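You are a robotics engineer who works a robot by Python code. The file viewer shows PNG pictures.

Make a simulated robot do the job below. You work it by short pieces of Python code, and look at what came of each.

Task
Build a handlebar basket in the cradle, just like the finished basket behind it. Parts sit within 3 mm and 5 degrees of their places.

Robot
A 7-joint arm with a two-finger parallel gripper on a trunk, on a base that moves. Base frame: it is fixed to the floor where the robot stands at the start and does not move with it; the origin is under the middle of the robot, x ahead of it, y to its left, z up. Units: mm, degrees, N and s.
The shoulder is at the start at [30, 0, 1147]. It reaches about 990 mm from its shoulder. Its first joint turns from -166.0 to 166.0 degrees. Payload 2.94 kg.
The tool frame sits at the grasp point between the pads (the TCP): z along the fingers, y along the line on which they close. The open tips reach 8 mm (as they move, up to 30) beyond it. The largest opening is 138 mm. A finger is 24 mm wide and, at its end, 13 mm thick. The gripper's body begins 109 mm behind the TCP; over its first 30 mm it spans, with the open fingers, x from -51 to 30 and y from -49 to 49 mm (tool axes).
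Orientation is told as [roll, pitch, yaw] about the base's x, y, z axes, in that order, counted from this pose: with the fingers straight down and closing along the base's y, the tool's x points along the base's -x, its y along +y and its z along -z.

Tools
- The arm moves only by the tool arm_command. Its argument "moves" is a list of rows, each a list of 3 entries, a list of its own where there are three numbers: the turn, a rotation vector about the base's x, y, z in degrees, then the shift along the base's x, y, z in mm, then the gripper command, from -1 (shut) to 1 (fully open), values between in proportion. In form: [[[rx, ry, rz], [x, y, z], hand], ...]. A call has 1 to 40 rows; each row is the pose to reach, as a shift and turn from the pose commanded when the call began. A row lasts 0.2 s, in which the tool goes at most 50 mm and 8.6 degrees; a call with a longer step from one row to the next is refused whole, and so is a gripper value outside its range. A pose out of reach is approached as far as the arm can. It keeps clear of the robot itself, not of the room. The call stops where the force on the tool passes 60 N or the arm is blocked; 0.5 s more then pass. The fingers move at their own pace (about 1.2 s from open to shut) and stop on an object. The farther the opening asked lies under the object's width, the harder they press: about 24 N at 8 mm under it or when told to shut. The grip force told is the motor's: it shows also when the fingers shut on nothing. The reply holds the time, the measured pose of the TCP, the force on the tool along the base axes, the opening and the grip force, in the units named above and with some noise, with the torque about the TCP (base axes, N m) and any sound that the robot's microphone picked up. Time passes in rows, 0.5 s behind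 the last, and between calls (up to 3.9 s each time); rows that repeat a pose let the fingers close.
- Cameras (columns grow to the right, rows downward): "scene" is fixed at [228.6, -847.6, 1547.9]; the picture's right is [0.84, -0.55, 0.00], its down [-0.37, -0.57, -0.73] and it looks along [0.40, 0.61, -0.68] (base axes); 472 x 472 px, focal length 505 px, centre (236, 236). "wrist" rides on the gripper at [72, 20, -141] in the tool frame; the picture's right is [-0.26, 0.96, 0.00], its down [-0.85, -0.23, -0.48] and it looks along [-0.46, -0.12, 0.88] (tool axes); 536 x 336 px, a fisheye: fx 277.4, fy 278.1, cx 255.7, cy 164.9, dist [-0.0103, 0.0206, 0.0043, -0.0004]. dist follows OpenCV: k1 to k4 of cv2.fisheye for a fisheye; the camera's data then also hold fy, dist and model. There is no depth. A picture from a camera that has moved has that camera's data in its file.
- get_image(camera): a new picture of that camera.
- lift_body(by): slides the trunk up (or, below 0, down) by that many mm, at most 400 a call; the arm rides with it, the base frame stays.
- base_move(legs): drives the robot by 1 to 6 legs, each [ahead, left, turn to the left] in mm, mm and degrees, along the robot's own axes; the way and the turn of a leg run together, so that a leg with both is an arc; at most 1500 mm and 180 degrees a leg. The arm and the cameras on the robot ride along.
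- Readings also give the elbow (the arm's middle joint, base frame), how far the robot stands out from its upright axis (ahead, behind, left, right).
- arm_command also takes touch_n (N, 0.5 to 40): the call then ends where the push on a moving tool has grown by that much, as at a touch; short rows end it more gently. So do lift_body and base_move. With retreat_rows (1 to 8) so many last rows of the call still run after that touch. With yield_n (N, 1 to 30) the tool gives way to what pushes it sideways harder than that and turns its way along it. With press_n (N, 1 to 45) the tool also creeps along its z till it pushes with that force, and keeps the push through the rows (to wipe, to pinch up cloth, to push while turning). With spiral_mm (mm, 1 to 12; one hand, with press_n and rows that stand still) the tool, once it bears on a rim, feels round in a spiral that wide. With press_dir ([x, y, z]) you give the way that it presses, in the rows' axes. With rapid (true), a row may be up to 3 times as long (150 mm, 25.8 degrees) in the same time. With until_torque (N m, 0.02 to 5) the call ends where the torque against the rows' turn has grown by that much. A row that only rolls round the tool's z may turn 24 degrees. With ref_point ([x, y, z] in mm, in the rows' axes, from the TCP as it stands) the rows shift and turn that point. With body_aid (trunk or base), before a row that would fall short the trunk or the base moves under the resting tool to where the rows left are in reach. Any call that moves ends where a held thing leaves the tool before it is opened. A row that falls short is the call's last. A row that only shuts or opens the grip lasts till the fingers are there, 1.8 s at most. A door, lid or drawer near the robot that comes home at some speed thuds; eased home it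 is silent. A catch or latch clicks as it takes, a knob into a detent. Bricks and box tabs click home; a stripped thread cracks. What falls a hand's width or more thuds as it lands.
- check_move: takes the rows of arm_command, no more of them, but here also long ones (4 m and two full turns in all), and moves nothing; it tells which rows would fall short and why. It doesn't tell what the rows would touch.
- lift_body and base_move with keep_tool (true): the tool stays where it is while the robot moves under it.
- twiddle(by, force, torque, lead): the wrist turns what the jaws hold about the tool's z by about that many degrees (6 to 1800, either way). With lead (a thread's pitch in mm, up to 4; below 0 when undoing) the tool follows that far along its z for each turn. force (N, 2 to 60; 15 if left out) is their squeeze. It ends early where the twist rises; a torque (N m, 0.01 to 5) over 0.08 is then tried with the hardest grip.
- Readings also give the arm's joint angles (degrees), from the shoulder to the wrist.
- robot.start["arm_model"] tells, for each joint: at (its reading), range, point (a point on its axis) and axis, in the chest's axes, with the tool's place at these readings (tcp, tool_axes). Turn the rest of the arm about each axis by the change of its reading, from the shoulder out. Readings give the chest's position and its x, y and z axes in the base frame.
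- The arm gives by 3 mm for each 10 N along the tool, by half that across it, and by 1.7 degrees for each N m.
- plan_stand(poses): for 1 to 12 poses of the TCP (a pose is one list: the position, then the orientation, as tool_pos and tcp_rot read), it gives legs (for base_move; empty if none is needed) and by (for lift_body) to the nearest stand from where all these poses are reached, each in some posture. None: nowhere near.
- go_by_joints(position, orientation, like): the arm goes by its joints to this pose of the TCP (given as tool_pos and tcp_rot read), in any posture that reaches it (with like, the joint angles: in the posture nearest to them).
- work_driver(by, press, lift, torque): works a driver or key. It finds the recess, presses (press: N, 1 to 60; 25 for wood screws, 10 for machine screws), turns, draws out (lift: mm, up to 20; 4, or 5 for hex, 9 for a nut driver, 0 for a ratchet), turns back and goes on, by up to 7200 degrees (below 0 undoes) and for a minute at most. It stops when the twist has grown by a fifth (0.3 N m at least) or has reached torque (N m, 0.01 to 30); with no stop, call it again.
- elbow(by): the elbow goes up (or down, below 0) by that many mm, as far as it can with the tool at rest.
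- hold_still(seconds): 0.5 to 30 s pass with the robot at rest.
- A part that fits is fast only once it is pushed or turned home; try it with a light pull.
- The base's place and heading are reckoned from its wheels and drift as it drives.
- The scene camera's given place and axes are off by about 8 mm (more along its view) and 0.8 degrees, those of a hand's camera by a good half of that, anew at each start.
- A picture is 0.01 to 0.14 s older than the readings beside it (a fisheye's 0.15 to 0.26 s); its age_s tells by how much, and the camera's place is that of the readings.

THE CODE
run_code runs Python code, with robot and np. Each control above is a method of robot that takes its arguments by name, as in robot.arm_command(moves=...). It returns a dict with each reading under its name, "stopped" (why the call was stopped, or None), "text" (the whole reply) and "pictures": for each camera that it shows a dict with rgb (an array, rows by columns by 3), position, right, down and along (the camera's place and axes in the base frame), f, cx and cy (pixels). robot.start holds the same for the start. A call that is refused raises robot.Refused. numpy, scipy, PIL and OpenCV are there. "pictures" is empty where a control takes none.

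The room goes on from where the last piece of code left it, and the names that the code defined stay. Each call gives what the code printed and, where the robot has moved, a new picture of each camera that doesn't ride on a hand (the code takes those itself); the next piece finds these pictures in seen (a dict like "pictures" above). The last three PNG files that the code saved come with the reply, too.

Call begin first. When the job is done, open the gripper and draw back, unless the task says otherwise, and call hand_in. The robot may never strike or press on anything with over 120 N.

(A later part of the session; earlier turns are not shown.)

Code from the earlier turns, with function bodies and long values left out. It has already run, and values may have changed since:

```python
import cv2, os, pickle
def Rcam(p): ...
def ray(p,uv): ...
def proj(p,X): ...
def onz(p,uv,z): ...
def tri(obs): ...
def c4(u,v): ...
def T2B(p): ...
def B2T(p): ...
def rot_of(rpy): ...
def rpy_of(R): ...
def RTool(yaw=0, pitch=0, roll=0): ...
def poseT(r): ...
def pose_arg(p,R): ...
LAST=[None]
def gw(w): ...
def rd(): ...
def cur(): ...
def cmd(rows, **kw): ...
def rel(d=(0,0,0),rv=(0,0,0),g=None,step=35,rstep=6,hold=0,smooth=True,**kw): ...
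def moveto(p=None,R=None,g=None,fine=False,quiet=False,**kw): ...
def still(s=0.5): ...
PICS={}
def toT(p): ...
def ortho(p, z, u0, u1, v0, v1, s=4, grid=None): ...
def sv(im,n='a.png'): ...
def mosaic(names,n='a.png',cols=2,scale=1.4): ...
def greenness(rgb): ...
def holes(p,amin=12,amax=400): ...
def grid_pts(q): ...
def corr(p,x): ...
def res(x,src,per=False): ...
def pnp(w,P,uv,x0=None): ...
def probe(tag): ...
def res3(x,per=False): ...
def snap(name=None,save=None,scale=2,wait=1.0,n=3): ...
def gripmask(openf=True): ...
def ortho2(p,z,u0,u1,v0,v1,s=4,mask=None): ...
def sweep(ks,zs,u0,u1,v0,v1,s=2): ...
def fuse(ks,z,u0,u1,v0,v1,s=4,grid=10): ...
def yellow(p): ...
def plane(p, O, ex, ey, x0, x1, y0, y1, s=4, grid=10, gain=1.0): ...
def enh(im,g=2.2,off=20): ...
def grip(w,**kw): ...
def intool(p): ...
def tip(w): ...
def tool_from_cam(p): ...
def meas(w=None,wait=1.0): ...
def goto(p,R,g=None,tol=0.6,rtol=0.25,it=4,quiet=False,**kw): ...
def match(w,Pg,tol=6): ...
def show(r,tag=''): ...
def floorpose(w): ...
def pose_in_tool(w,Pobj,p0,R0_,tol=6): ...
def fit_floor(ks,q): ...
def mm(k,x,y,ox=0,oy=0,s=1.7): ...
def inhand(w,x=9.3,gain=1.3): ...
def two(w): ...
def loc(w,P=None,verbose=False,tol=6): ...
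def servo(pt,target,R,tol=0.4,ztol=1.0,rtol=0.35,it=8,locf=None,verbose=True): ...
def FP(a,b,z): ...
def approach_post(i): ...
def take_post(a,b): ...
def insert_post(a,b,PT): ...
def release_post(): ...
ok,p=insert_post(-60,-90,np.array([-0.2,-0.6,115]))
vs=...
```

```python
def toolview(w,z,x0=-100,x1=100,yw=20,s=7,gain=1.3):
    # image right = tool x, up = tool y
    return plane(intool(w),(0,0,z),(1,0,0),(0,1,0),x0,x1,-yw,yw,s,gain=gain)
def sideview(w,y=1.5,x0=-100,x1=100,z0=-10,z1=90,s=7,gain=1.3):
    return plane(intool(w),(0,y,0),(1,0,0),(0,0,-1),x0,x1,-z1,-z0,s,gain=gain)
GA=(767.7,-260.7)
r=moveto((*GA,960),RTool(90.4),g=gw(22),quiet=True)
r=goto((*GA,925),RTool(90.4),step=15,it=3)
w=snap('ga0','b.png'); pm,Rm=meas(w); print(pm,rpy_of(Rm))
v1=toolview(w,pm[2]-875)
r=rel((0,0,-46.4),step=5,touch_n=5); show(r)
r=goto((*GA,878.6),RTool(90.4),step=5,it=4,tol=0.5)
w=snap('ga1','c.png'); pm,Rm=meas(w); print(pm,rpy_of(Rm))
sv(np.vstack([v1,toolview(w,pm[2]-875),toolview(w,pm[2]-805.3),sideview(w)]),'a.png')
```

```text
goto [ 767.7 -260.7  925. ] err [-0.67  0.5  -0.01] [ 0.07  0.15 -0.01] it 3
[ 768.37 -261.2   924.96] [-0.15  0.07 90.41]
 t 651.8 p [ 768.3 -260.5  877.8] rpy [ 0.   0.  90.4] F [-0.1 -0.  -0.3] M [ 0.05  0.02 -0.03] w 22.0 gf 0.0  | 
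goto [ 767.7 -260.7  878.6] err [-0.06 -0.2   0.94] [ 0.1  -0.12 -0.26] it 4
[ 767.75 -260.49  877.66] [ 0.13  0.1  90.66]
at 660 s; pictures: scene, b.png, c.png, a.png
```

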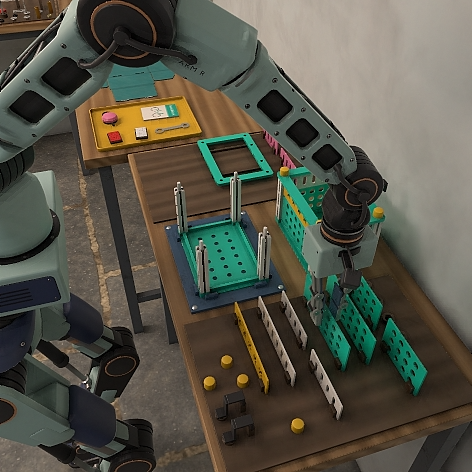

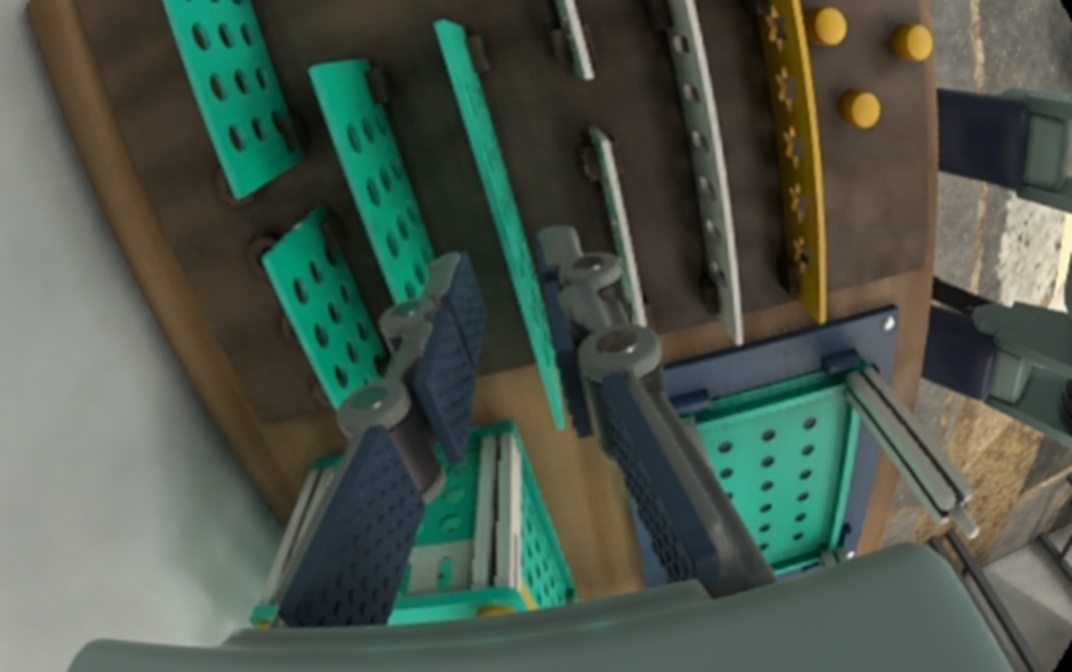

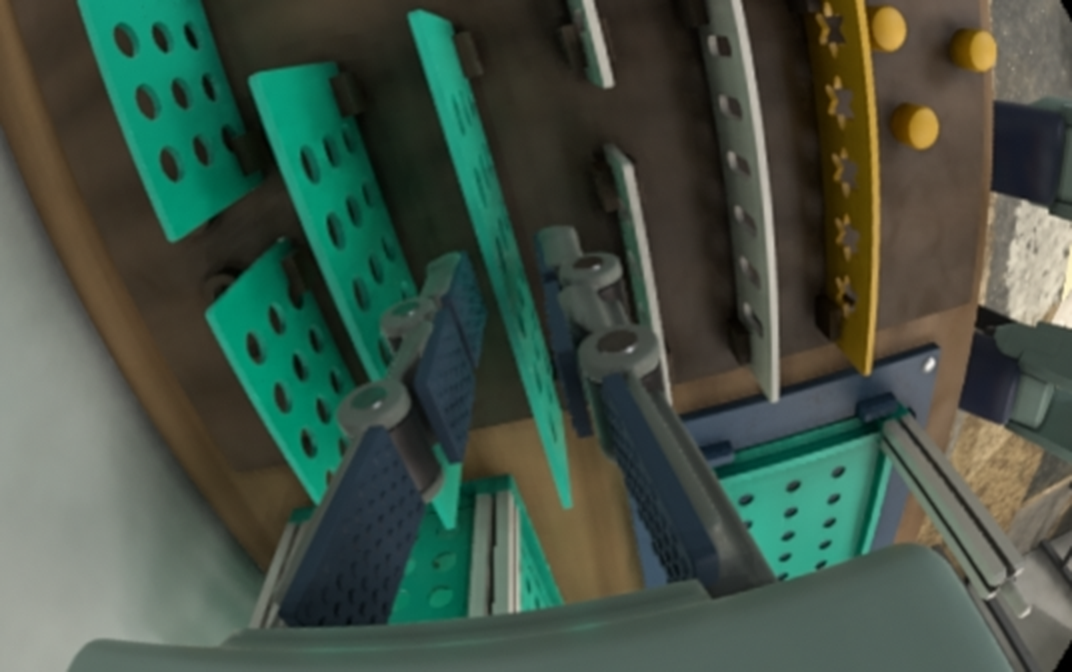

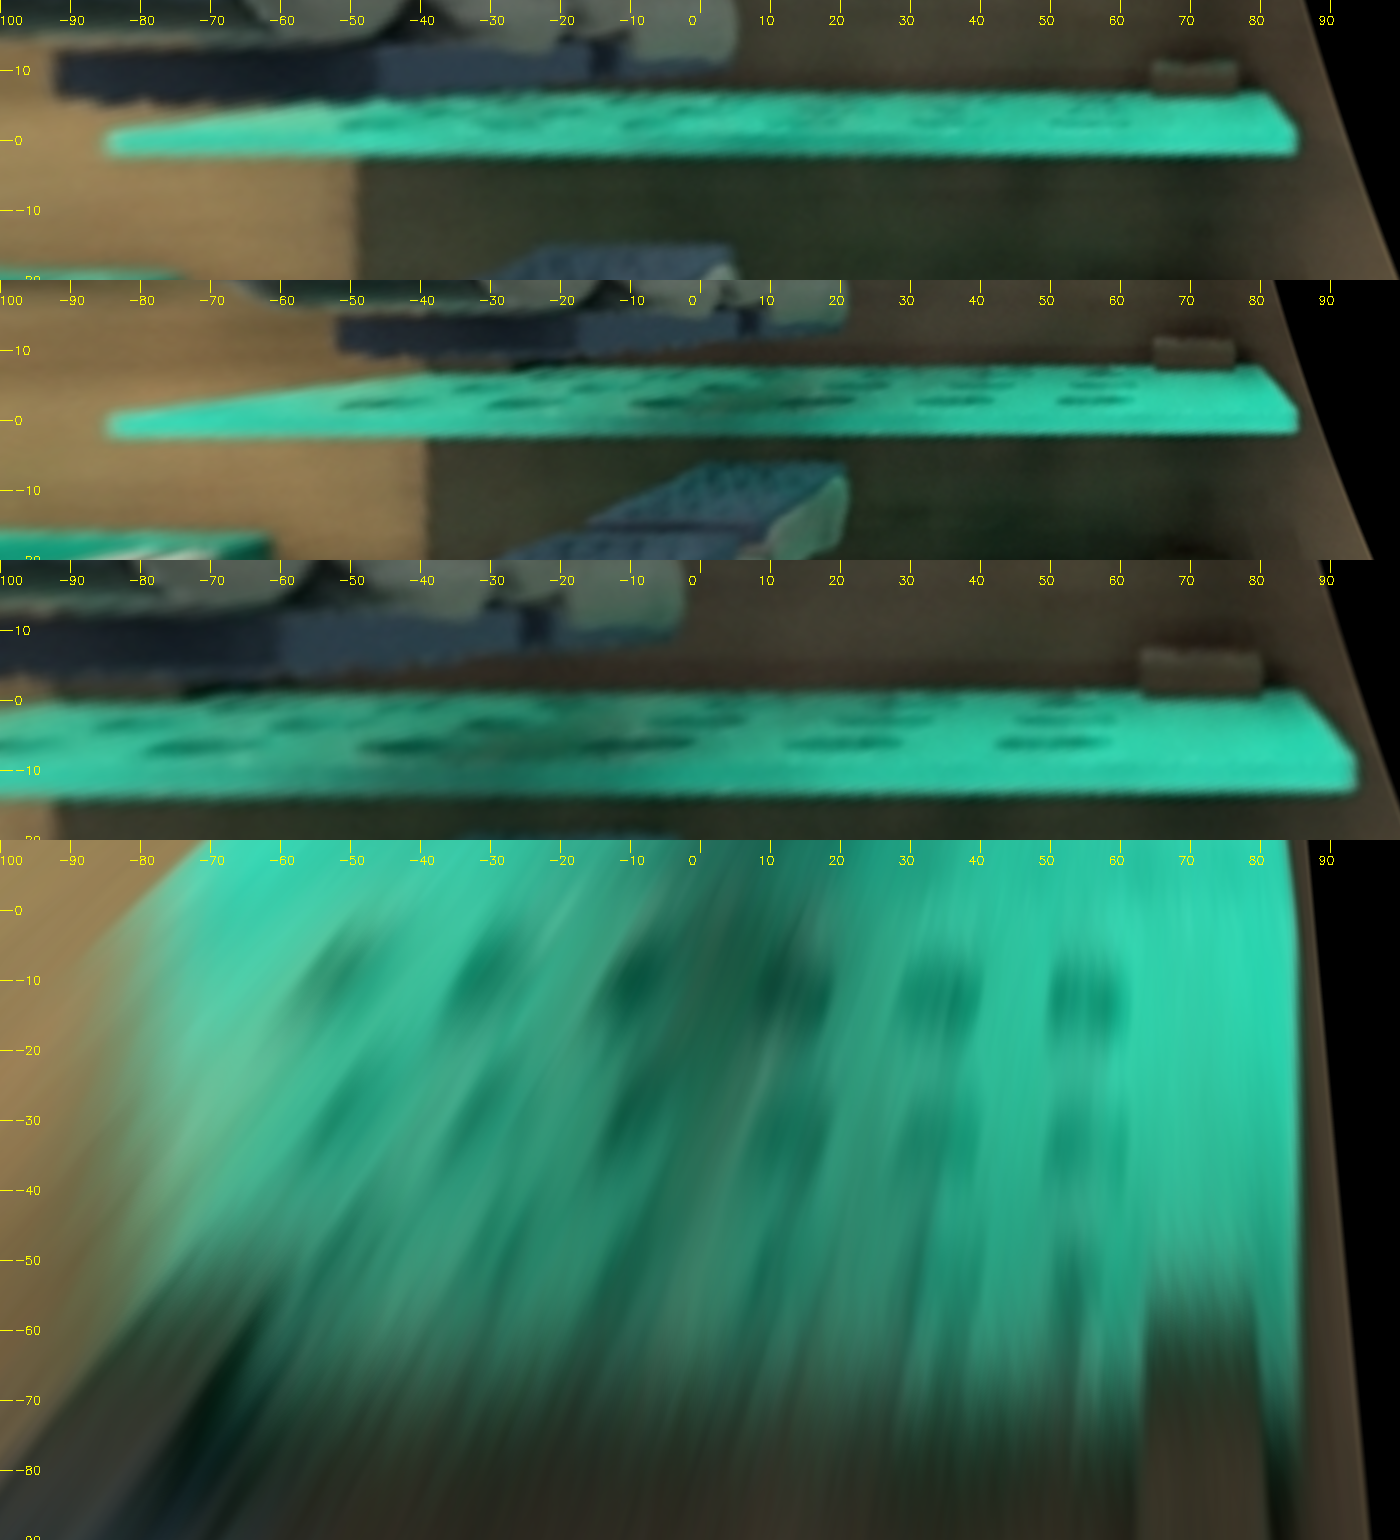

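```python
r=grip(0); r=still(1); show(r); w1=snap('ga2'); pm,Rm=meas(w1); print('grasp',pm,rpy_of(Rm))
ZT=pm[2]-875
r=rel((0,0,25),step=3,touch_n=8); show(r); r=still(1); show(r)
w=snap('ga3','b.png')
sv(np.vstack([toolview(w1,ZT),toolview(w,ZT),toolview(w,ZT+70)]),'a.png')
```

```text
t 662.3 p [ 768.5 -259.1  877.9] rpy [ 0.1  0.  90.7] F [0.2 0.2 0.1] M [ 0.01 -0.04  0.  ] w 2.8 gf 20.4  | meanF [ 0.4 -0.   0.5]
grasp [ 767.86 -260.49  877.56] [ 0.11  0.1  90.64]
 t 666.2 p [ 767.6 -260.1  902.9] rpy [ 0.1  0.  90.7] F [-0.3 -0.2 -0.2] M [ 0.   -0.01  0.  ] w 2.8 gf 21.7  | 
 t 667.2 p [ 767.8 -259.7  903.1] rpy [ 0.1  0.  90.7] F [-0.2  0.3 -0.6] M [-0.03 -0.02 -0.01] w 2.8 gf 21.5  | meanF [-0.1 -0.3 -0.4]
at 668 s; pictures: scene, b.png, a.png
```

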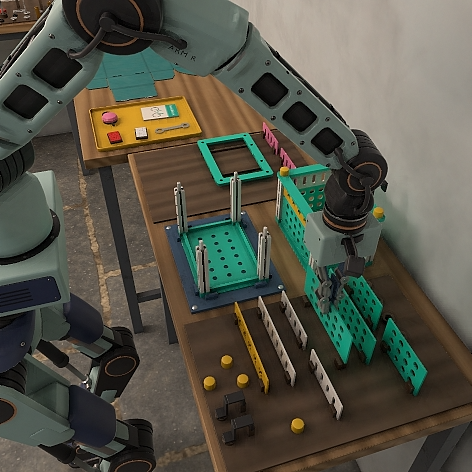

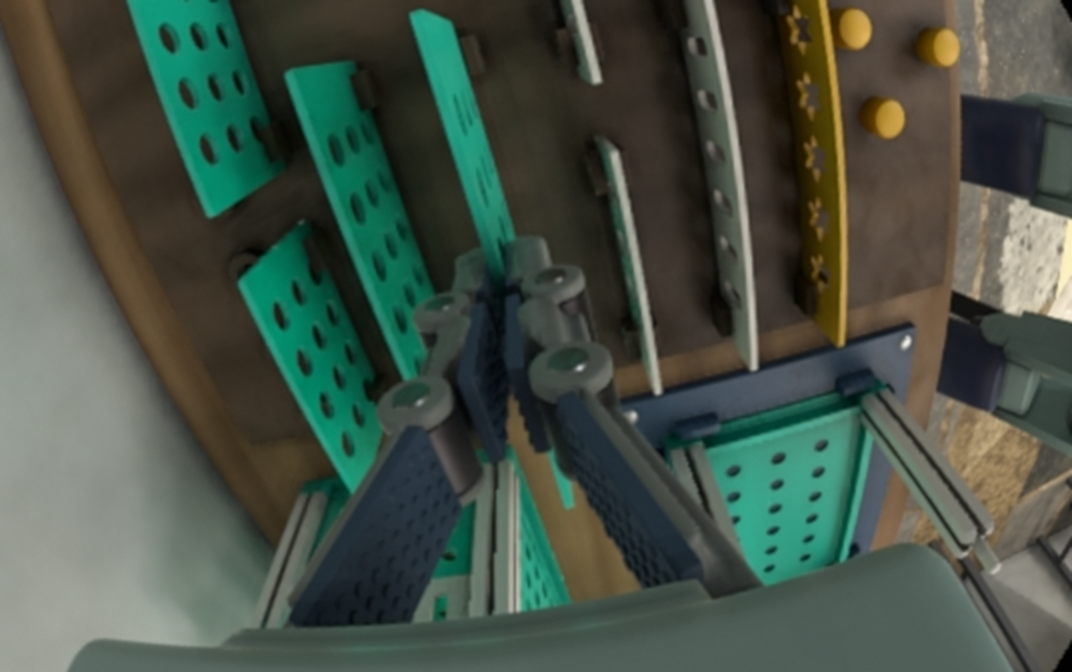

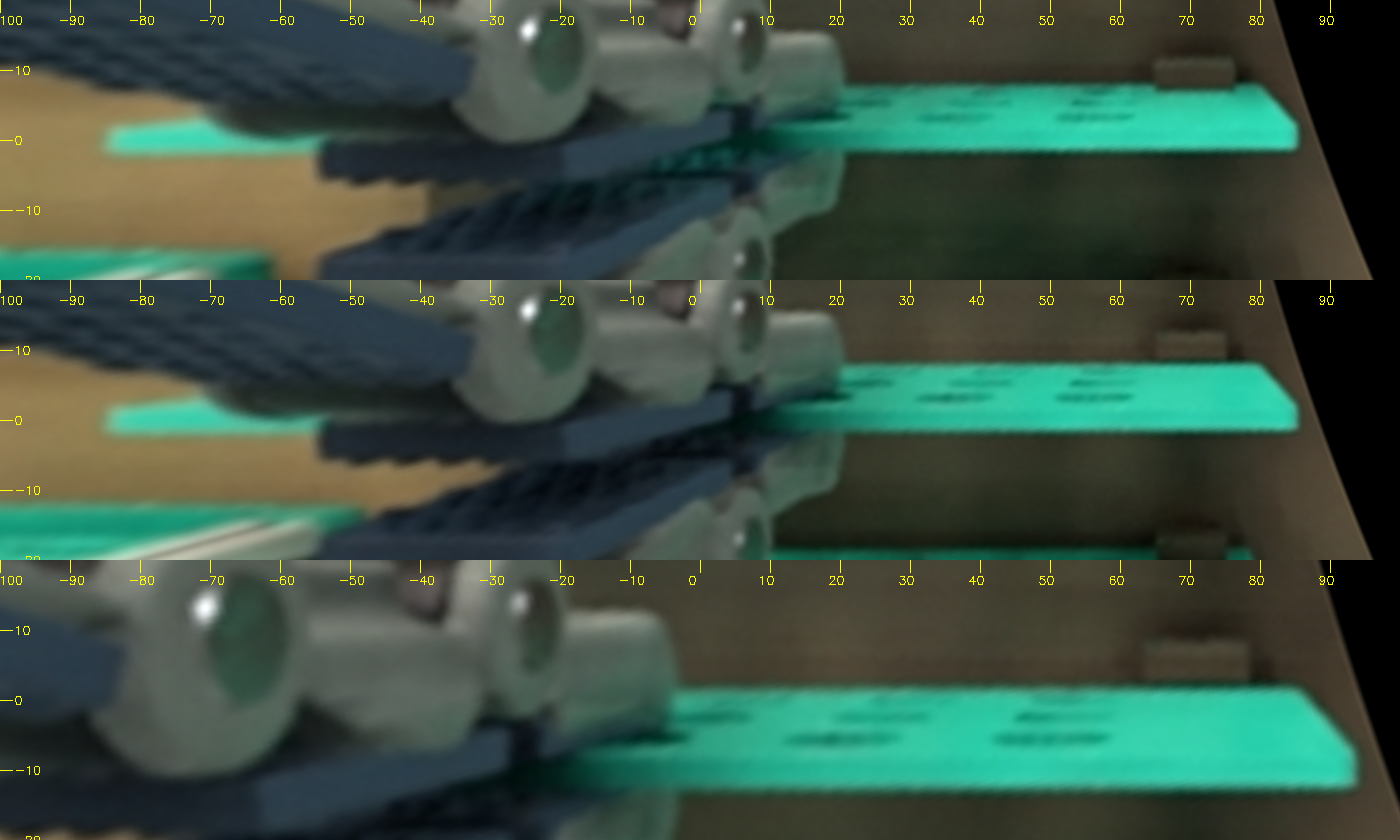

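```python
r=moveto((*GA,1040),RTool(90.4),step=20,quiet=True)
r=moveto(FP(60,0,1040),RTool(90.13),step=30,quiet=True)
PP=np.array([0.3,0.1,72.5])
w=servo(PP,FP(60,0,950),RTool(90.13),it=5,rtol=0.25)
w=snap('ga4','b.png'); p,R=loc(w,verbose=True); print(p+R@PP-FP(60,0,0),rpy_of(R))
def topview(w,z,a,s=7): return plane(w['loc'],FP(a,0,z),(0,-1,0),(1,0,0),-110,110,-20,20,s,gain=1.3)
sv(np.vstack([topview(w,z,60) for z in (950,944,927)]),'a.png')
```

```text
servo 0 e [ -0.07   2.07 -16.03] er [-0.26  0.16  0.22]
 servo 2 e [ 0.05 -0.05  0.45] er [-0.    0.11 -0.09]
loc n 18 dx [ 0.28  0.24  0.3  -0.   -0.03 -0.2 ] rms 0.04794889802879384
[ -0.05   0.06 949.53] [-0.1  -0.   90.23]
at 679 s; pictures: scene, b.png, a.png
```

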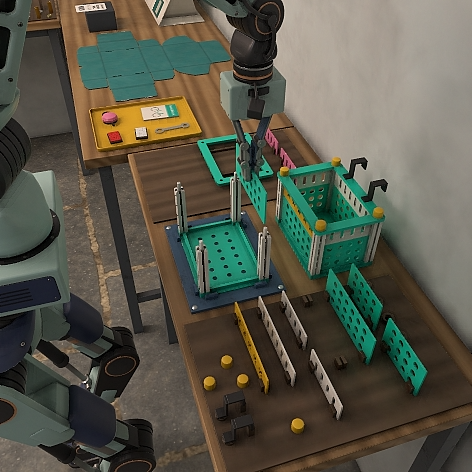

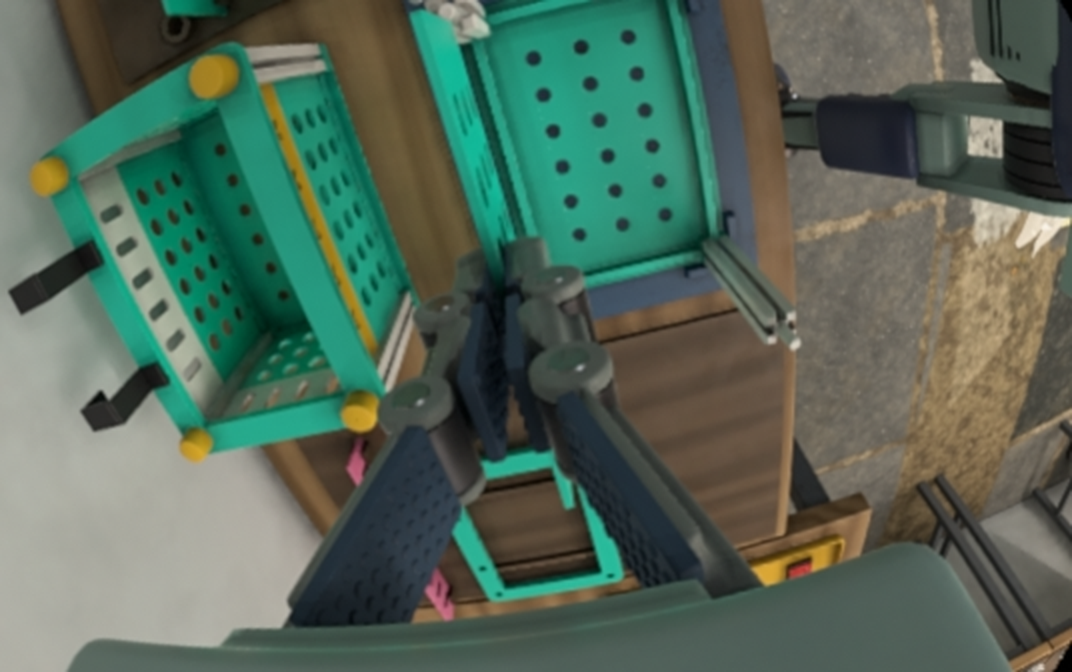

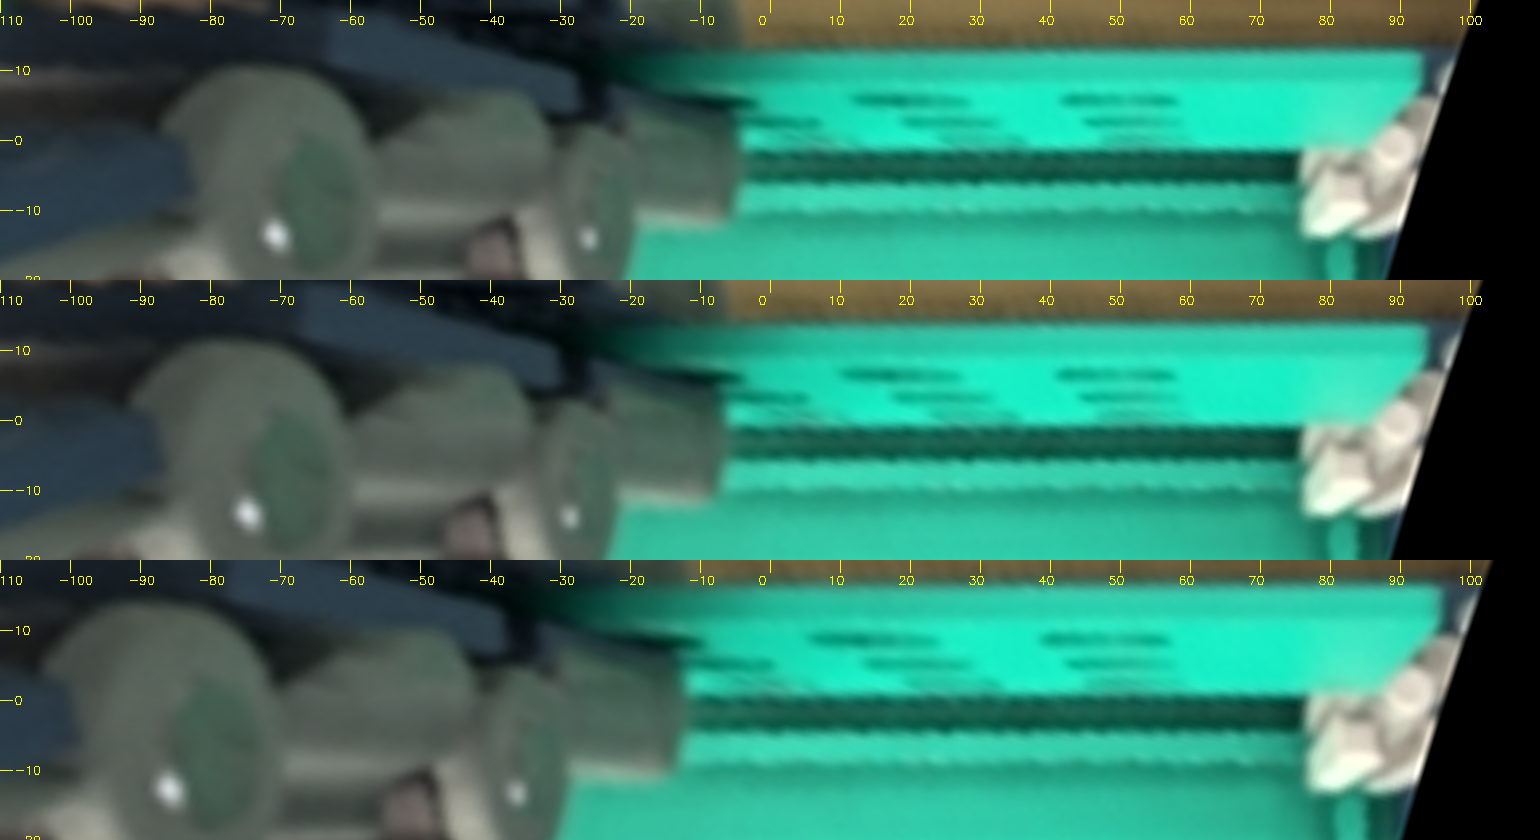

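```python
def where(PPt,tgt,tag=''):
    w=snap('tmp'); p,R=loc(w); print(tag,'at',p+R@PPt-tgt,'rpy',rpy_of(R)); return w
r=rel((0,0,-18),step=1.5,smooth=False,touch_n=3); show(r); w=where(PP,FP(60,0,0))
if not r['stopped']:
    w=servo(PP,FP(60,0,931),RTool(90.13),it=5,rtol=0.3,tol=0.5)
    r=rel((0,0,-20),step=1.5,smooth=False,touch_n=3); show(r); w=where(PP,FP(60,0,0))
sv(cv2.resize(w['rgb'],None,fx=2,fy=2,interpolation=cv2.INTER_CUBIC),'b.png')
```

```text
t 681.7 p [ 706.2  -16.9 1004.7] rpy [ 0.   0.  90.4] F [-0.3 -0.4 -0.6] M [-0.   -0.02 -0.04] w 2.8 gf 21.2  | 
 at [  0.09   0.52 932.14] rpy [-0.06  0.   90.24]
 servo 0 e [-0.08 -0.49 -1.19] er [-0.01  0.06 -0.11]
 servo 1 e [-0.08 -0.44 -0.19] er [-0.02  0.07 -0.11]
 t 688.2 p [707.4 -17.1 983.1] rpy [ 0.   0.  90.4] F [-0.2 -1.1  0.1] M [ 0.04  0.02 -0.01] w 2.8 gf 20.6  | 
 at [  0.55   0.21 910.49] rpy [-0.06  0.04 90.26]
at 689 s; pictures: scene, b.png
```

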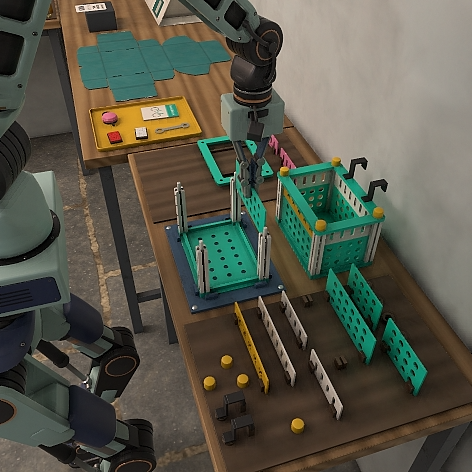

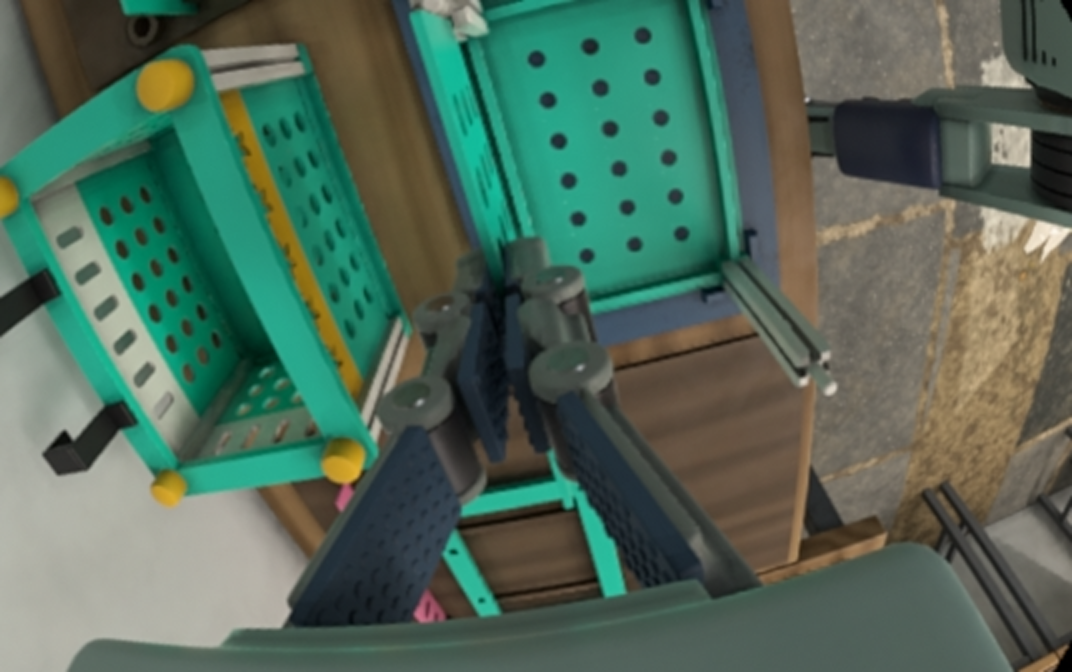

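```python
def slide(PPt,a,b,zend,R,stepz=30,touch=4):
    while True:
        w=snap('tmp',n=1); p,Rc=loc(w); q=p+Rc@PPt; e=FP(a,b,q[2])-q
        rem=q[2]-zend
        print('  at',q-FP(a,b,0),rpy_of(Rc))
        dz=stepz if rem>stepz+8 else rem+5
        r=rel((np.clip(e[0]*0.6,-1,1),np.clip(e[1]*0.6,-1,1),-dz),step=2.0,smooth=False,touch_n=touch); show(r)
        if r['stopped'] or dz!=stepz: break
    w=snap('tmp'); p,Rc=loc(w); q=p+Rc@PPt; print('  end',q-FP(a,b,0),rpy_of(Rc))
    sv(cv2.resize(w['rgb'],None,fx=2,fy=2,interpolation=cv2.INTER_CUBIC),'b.png')
    return q,r
q,r=slide(PP,60,0,819.2,RTool(90.13))
```

```text
at [  0.58   0.22 910.47] [-0.05  0.04 90.26]
 t 693.8 p [706.4 -17.8 952.4] rpy [ 0.   0.  90.4] F [ 0.4 -0.4 -0.3] M [-0.01  0.03  0.01] w 2.8 gf 20.6  | 
  at [ -0.36   0.24 880.33] [-0.08 -0.04 90.2 ]
 t 698.5 p [706.1 -18.3 923.9] rpy [ 0.   0.  90.4] F [-0.   0.7  0.1] M [ 0.02 -0.01 -0.01] w 2.8 gf 21.0  | 
  at [  0.28  -0.39 851.24] [-0.04  0.02 90.24]
 t 703.8 p [705.9 -18.4 891.7] rpy [-0.1  0.  90.4] F [ 0.8 -0.1  0.2] M [-0.04  0.02  0.01] w 2.8 gf 21.2 | STOP: stopped in row 19: the force on the tool changed by as much as was asked; the commanded pose now lies on the r | 
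  end [ -0.33  -0.24 818.91] [-0.11 -0.01 90.23]
at 705 s; pictures: scene, b.png
```

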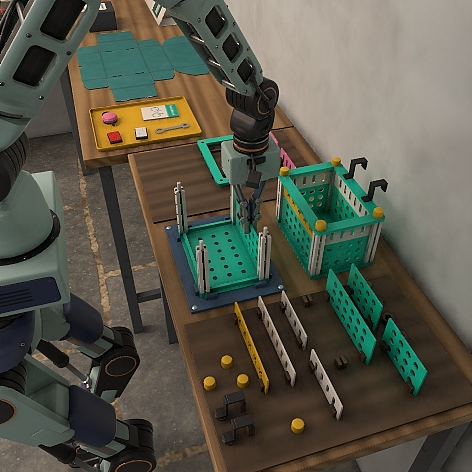

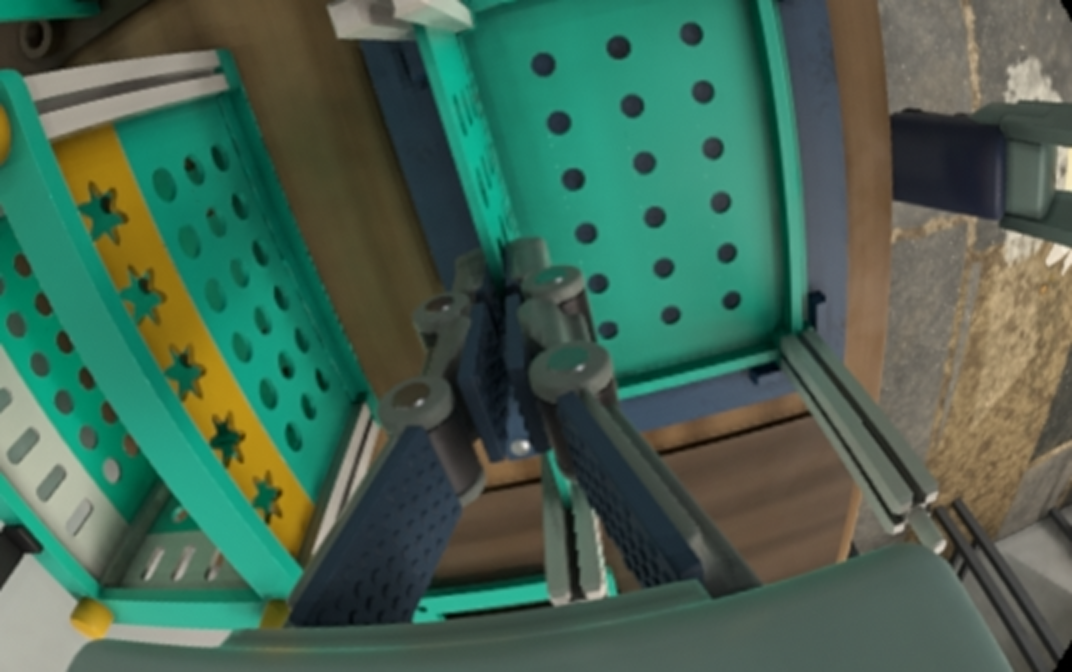

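```python
def release_panel(PPt,a,b,up=1000):
    r=rel((0,0,-5),step=1.0,smooth=False,touch_n=8); show(r)
    w=snap('tmp'); p,Rc=loc(w); print('  pressed',p+Rc@PPt-FP(a,b,0))
    r=grip(22); p0,_=cur(); r=rel((0,0,up-p0[2]),step=15); show(r)
def approach_panel(P,ztop,depth,hz=1000):
    p0,R_=cur()
    r=moveto((p0[0],p0[1],max(hz,p0[2])),R_,g=gw(22),quiet=True)
    r=moveto((*P,hz),RTool(90.4),quiet=True)
    r=goto((*P,ztop+45),RTool(90.4),step=20,it=2)
    zt=ztop-depth+27.6
    p0,_=cur()
    r=rel((0,0,zt-p0[2]),step=5,touch_n=5); show(r)
    if r['stopped']: return
    r=goto((*P,zt),RTool(90.4),step=5,it=4,tol=0.5)
    w=snap('ga1','b.png'); pm,Rm=meas(w); print(pm,rpy_of(Rm))
    sv(np.vstack([toolview(w,pm[2]-ztop),toolview(w,pm[2]-805.3)]),'a.png')
release_panel(PP,60,0)
GB=(814.0,-260.7)
approach_panel(GB,875,24)
```

```text
t 706.2 p [705.9 -18.4 891.7] rpy [-0.1  0.  90.4] F [-0.   1.2  0.6] M [-0.01 -0.02  0.  ] w 2.8 gf 20.9 | STOP: stopped in row 4: the force on the tool changed by as much as was asked; the commanded pose now lies on the ro | 
  pressed [ -0.34  -0.19 818.87]
 t 710.4 p [706.1 -17.  999.5] rpy [-0.1  0.  90.4] F [ 0.2 -0.9  0.3] M [-0.   -0.02  0.  ] w 22.2 gf 0.0  | 
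goto [ 814.  -260.7  920. ] err [ 0.11 -0.55  0.01] [-0.02  0.02 -0.03] it 1
 t 720.4 p [ 813.8 -258.5  878.3] rpy [ 0.   0.  90.4] F [ 0.5 -0.9 -0.3] M [-0.02  0.02 -0.01] w 22.2 gf 0.1  | 
goto [ 814.  -260.7  878.6] err [ 0.19 -0.02  0.42] [ 0.03  0.02 -0.06] it 1
[ 813.81 -260.68  878.18] [-0.02  0.03 90.46]
at 725 s; pictures: scene, b.png, a.png
```

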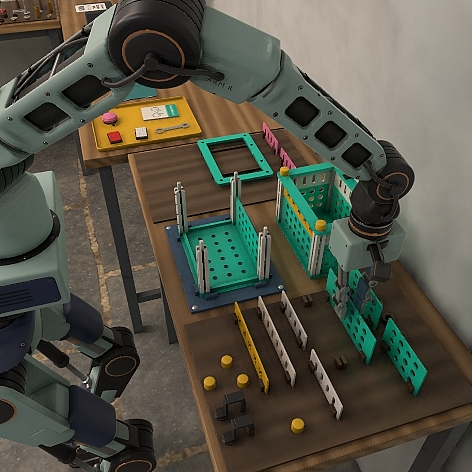

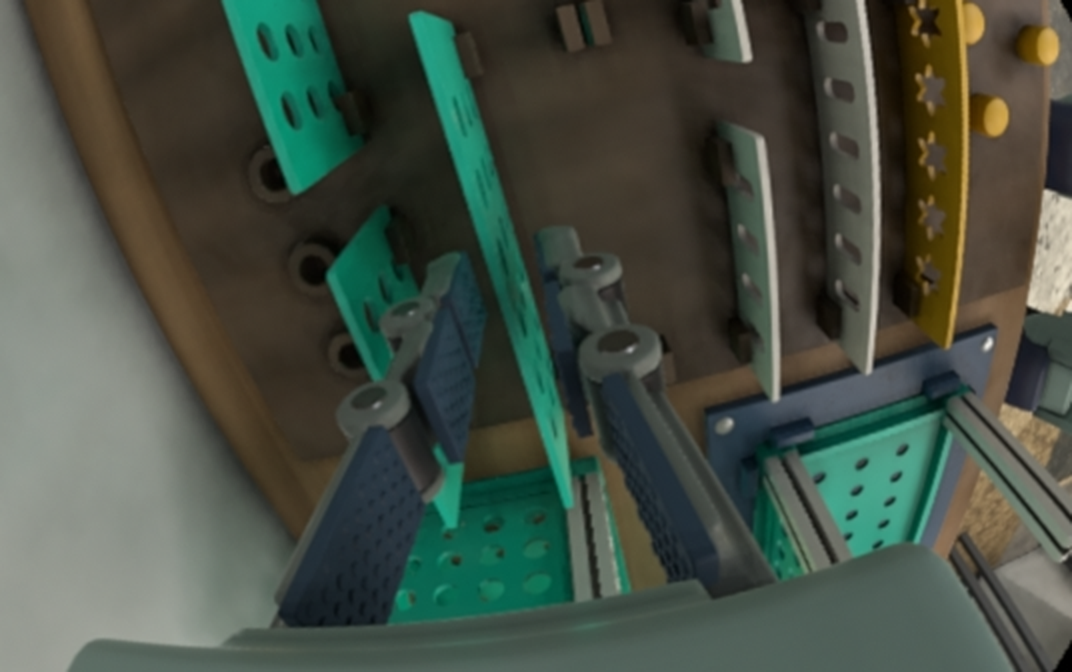

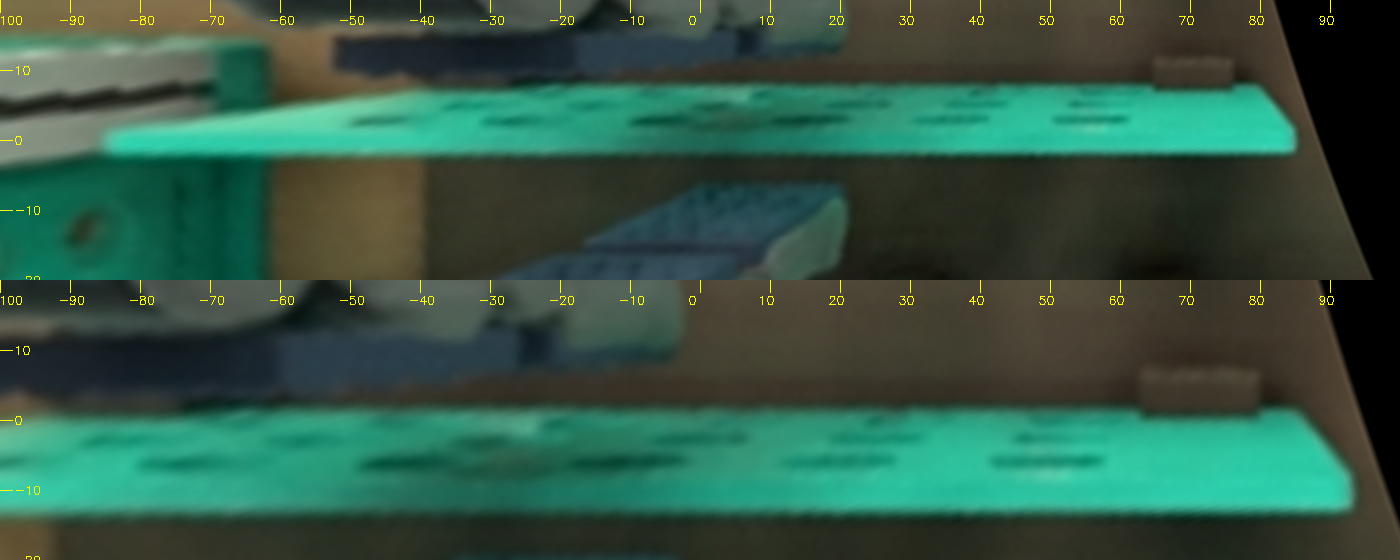

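```python
def take_panel(ztop,h,a,b,yaw,xoff,hz=None):
    r=grip(0); r=still(1); show(r); w1=snap('ga2'); pm,Rm=meas(w1); print('grasp',pm,rpy_of(Rm))
    ZT=pm[2]-ztop; PPt=np.array([xoff,0.1,ZT+h])
    r=rel((0,0,25),step=3,touch_n=8); show(r)
    if r['stopped']: return
    w=snap('ga3')
    sv(np.vstack([toolview(w1,ZT),toolview(w,ZT),toolview(w,ZT+h)]),'a.png')
    hz=968+PPt[2]
    r=moveto((pm[0],pm[1],hz),RTool(90.4),step=20,quiet=True)
    if abs(yaw-90)>5:
        r=moveto((690,-200,hz),RTool(yaw),step=30,quiet=True)
    r=moveto(FP(a,b,hz),RTool(yaw),step=30,quiet=True)
    w=servo(PPt,FP(a,b,950),RTool(yaw),it=5,rtol=0.25)
    w=snap('ga4','b.png'); p,R=loc(w,verbose=True); print(p+R@PPt-FP(a,b,0),rpy_of(R),LAST[0]['joint angles'])
    print(robot.check_move(moves=[[[0,0,0],[0,0,-135],-1]])['text'])
    return PPt
PP=take_panel(875,70,-60,0,90.13,0.0)
```

```text
t 726.5 p [ 814.4 -259.6  877.6] rpy [ 0.   0.  90.4] F [ 0.6 -0.3  0. ] M [0.03 0.01 0.04] w 3.0 gf 20.6  | meanF [ 0.  -0.3  0.1]
grasp [ 813.81 -260.68  878.08] [-0.02  0.03 90.46]
 t 730.2 p [ 814.  -259.9  902.7] rpy [ 0.   0.  90.4] F [-0.1  0.4 -0.5] M [-0.03 -0.02  0.  ] w 3.0 gf 21.1  | 
 servo 0 e [  2.54  -0.16 -17.67] er [0.14 0.31 0.36]
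 servo 4 e [-0.04 -0.35 -0.54] er [-0.04 -0.23 -0.03]
loc n 11 dx [-0.05  0.44 -0.14 -0.02  0.01 -0.3 ] rms 0.06728355492446463
[  0.03   0.36 950.56] [ 0.23 -0.04 90.15] [32.0, -1.9, 39.5, 134.5, 1.7, 47.2, -84.1]
every row is in reach
at 746 s; pictures: scene, a.png, b.png
```

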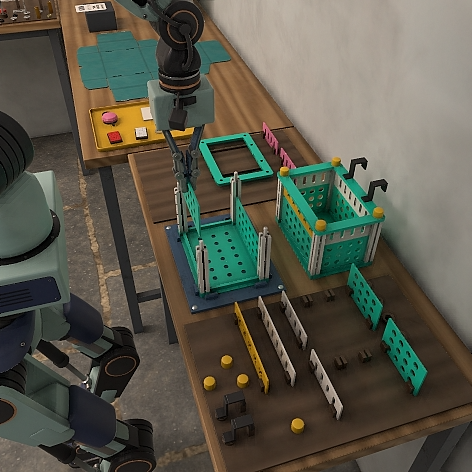

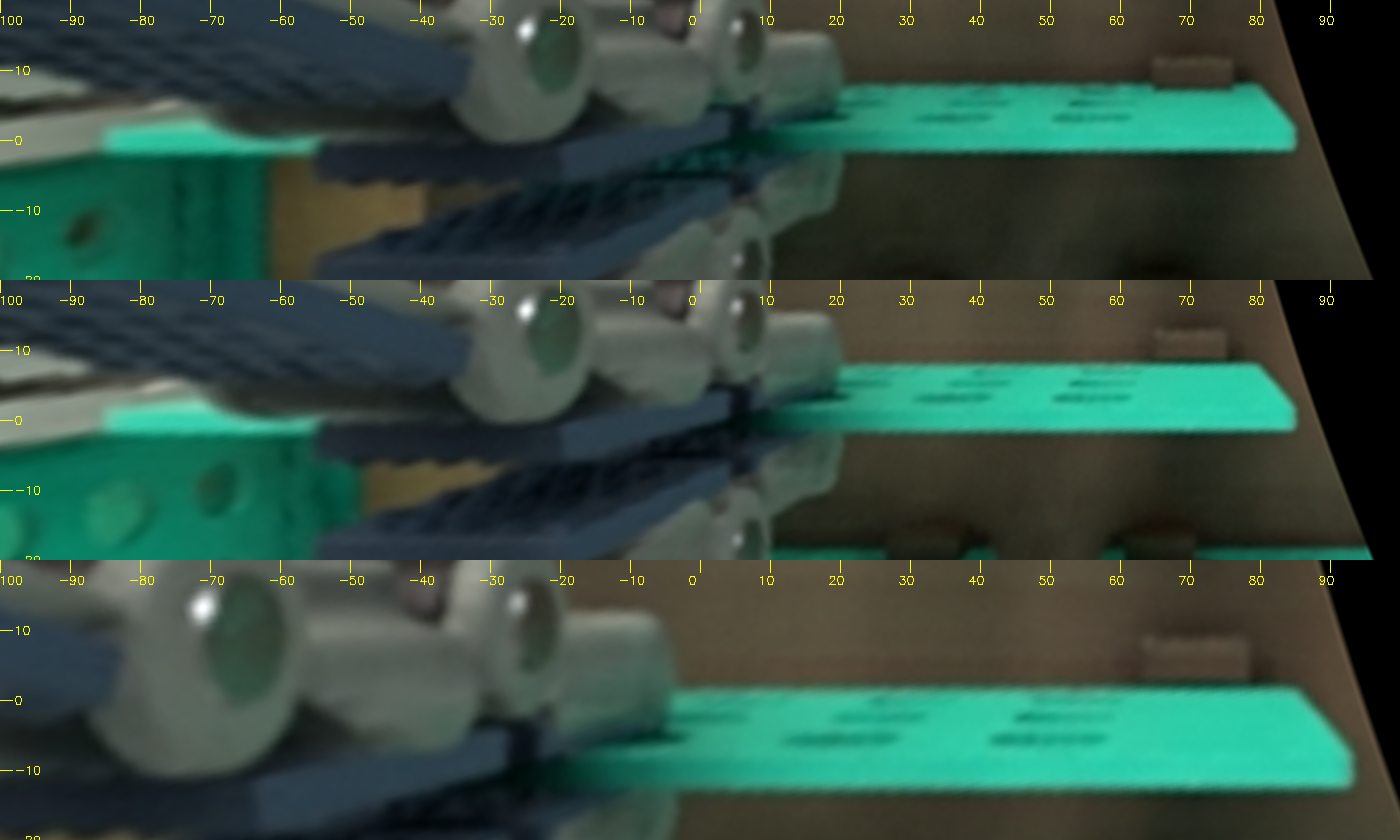

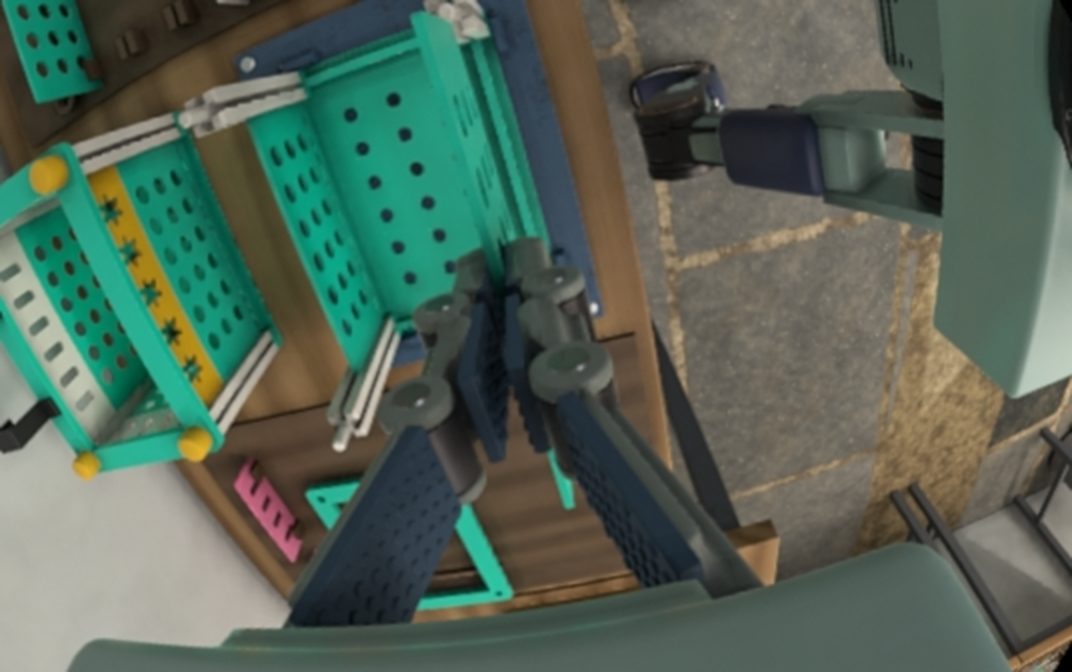

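```python
def insert_panel(PPt,a,b,yaw,zend):
    r=rel((0,0,-18),step=1.5,smooth=False,touch_n=3); show(r); w=where(PPt,FP(a,b,0))
    if not r['stopped']:
        w=servo(PPt,FP(a,b,931),RTool(yaw),it=5,rtol=0.3,tol=0.5)
        r=rel((0,0,-15),step=1.5,smooth=False,touch_n=3); show(r); w=where(PPt,FP(a,b,0))
    if r['stopped']:
        sv(cv2.resize(w['rgb'],None,fx=2,fy=2,interpolation=cv2.INTER_CUBIC),'b.png'); return False
    q,r=slide(PPt,a,b,zend,RTool(yaw))
    return abs(q[2]-zend)<1.5 and bool(r['stopped'])
ok=insert_panel(PP,-60,0,90.13,819.0); print(ok)
```

```text
t 748.5 p [ 586.6  -17.7 1004.5] rpy [ 0.2 -0.1 90.4] F [-0.8 -0.3 -0.2] M [-0.03  0.02  0.  ] w 3.0 gf 21.7  | 
 at [ -0.63   0.67 931.83] rpy [ 0.16 -0.04 90.25]
 servo 0 e [ 0.68 -0.64 -0.91] er [-0.05 -0.16 -0.14]
 servo 1 e [-0.44 -0.43  0.17] er [-0.06 -0.21 -0.03]
 t 754.2 p [586.7 -19.4 990.1] rpy [-0.1  0.1 90.3] F [ 0.4 -0.4 -0.1] M [0.   0.02 0.02] w 3.0 gf 20.9  | heard: pop
 at [  0.93  -0.21 917.02] rpy [-0.14  0.13 90.18]
  at [  0.93  -0.19 916.97] [-0.14  0.13 90.18]
 t 759.8 p [587.3 -18.5 960.5] rpy [-0.1  0.  90.4] F [-1.  -0.4 -0.5] M [0.03 0.02 0.  ] w 3.0 gf 21.0  | 
  at [  0.53  -0.38 886.99] [-0.24  0.25 90.12]
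 t 764.3 p [586.  -18.2 928.9] rpy [-0.2  0.1 90.3] F [ 0.4  0.5 -0.2] M [0.04 0.03 0.  ] w 3.0 gf 20.5  | 
  at [ -0.16   0.11 856.65] [-0.24  0.16 90.14]
 t 770.0 p [586.5 -18.  893.1] rpy [-0.3  0.1 90.3] F [-0.2  0.4  0.9] M [-0.04 -0.01  0.02] w 3.0 gf 20.5 | STOP: stopped in row 21: the force on the tool changed by as much as was asked; the commanded pose now lies on the r | 
  end [ -0.18  -0.35 819.02] [-0.12  0.1  90.2 ]
True
at 771 s; pictures: scene, b.png
```

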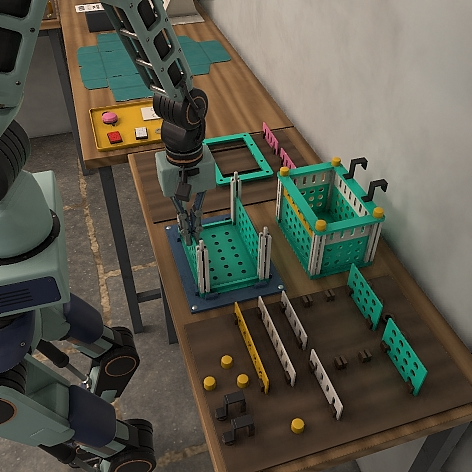

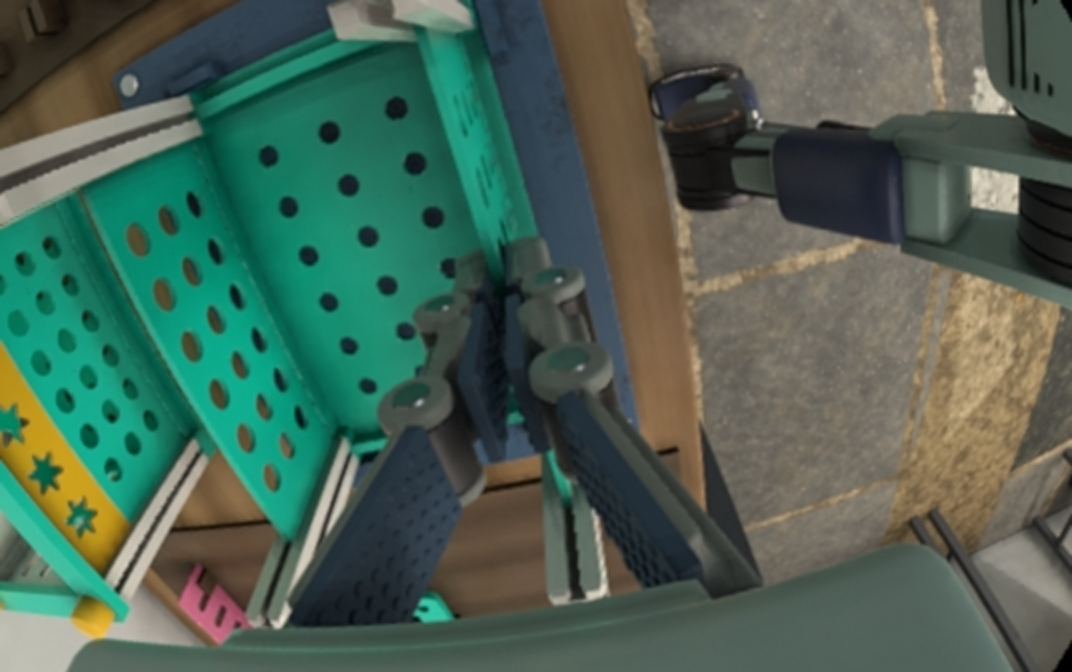

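```python
release_panel(PP,-60,0)
moveto((646,-40,1000),RTool(90),g=1,quiet=True); w=snap('top1','b.png'); loc(w,verbose=True)
moveto((625,-18,1000),RTool(0),g=1,quiet=True); w2=snap('top2','c.png'); loc(w2,verbose=True)
def posttops(w,z=944,s=10):
    ims=[]
    for a,b in ((60,90),(60,-90),(-60,90),(-60,-90)):
        im=plane(w['loc'],FP(a,b,z),(0,-1,0),(1,0,0),-20,20,-20,20,s,gain=1.1)
        cv2.drawMarker(im,(20*s,20*s),(255,0,0),cv2.MARKER_CROSS,14,1); ims.append(im)
    return np.hstack(ims)
sv(np.vstack([posttops(w),posttops(w2)]),'a.png')
```

```text
t 772.2 p [587.8 -18.7 891.8] rpy [-0.3  0.1 90.3] F [-0.5  0.5  0.5] M [0.05 0.02 0.  ] w 3.0 gf 21.1 | STOP: stopped in row 3: the force on the tool changed by as much as was asked; the commanded pose now lies on the ro | 
  pressed [  0.35  -0.14 818.98]
 t 776.5 p [ 587.3  -19.9 1000.3] rpy [-0.2  0.1 90.3] F [-0.5  0.5 -0.3] M [0.01 0.02 0.03] w 22.0 gf 0.0  | 
loc n 18 dx [-0.08 -0.93 -0.79 -0.01  0.05 -0.16] rms 0.05744962491724366
loc n 18 dx [ 0.24 -0.15 -0.43 -0.01  0.07 -0.13] rms 0.08289016755467837
at 784 s; pictures: scene, b.png, c.png, a.png
```

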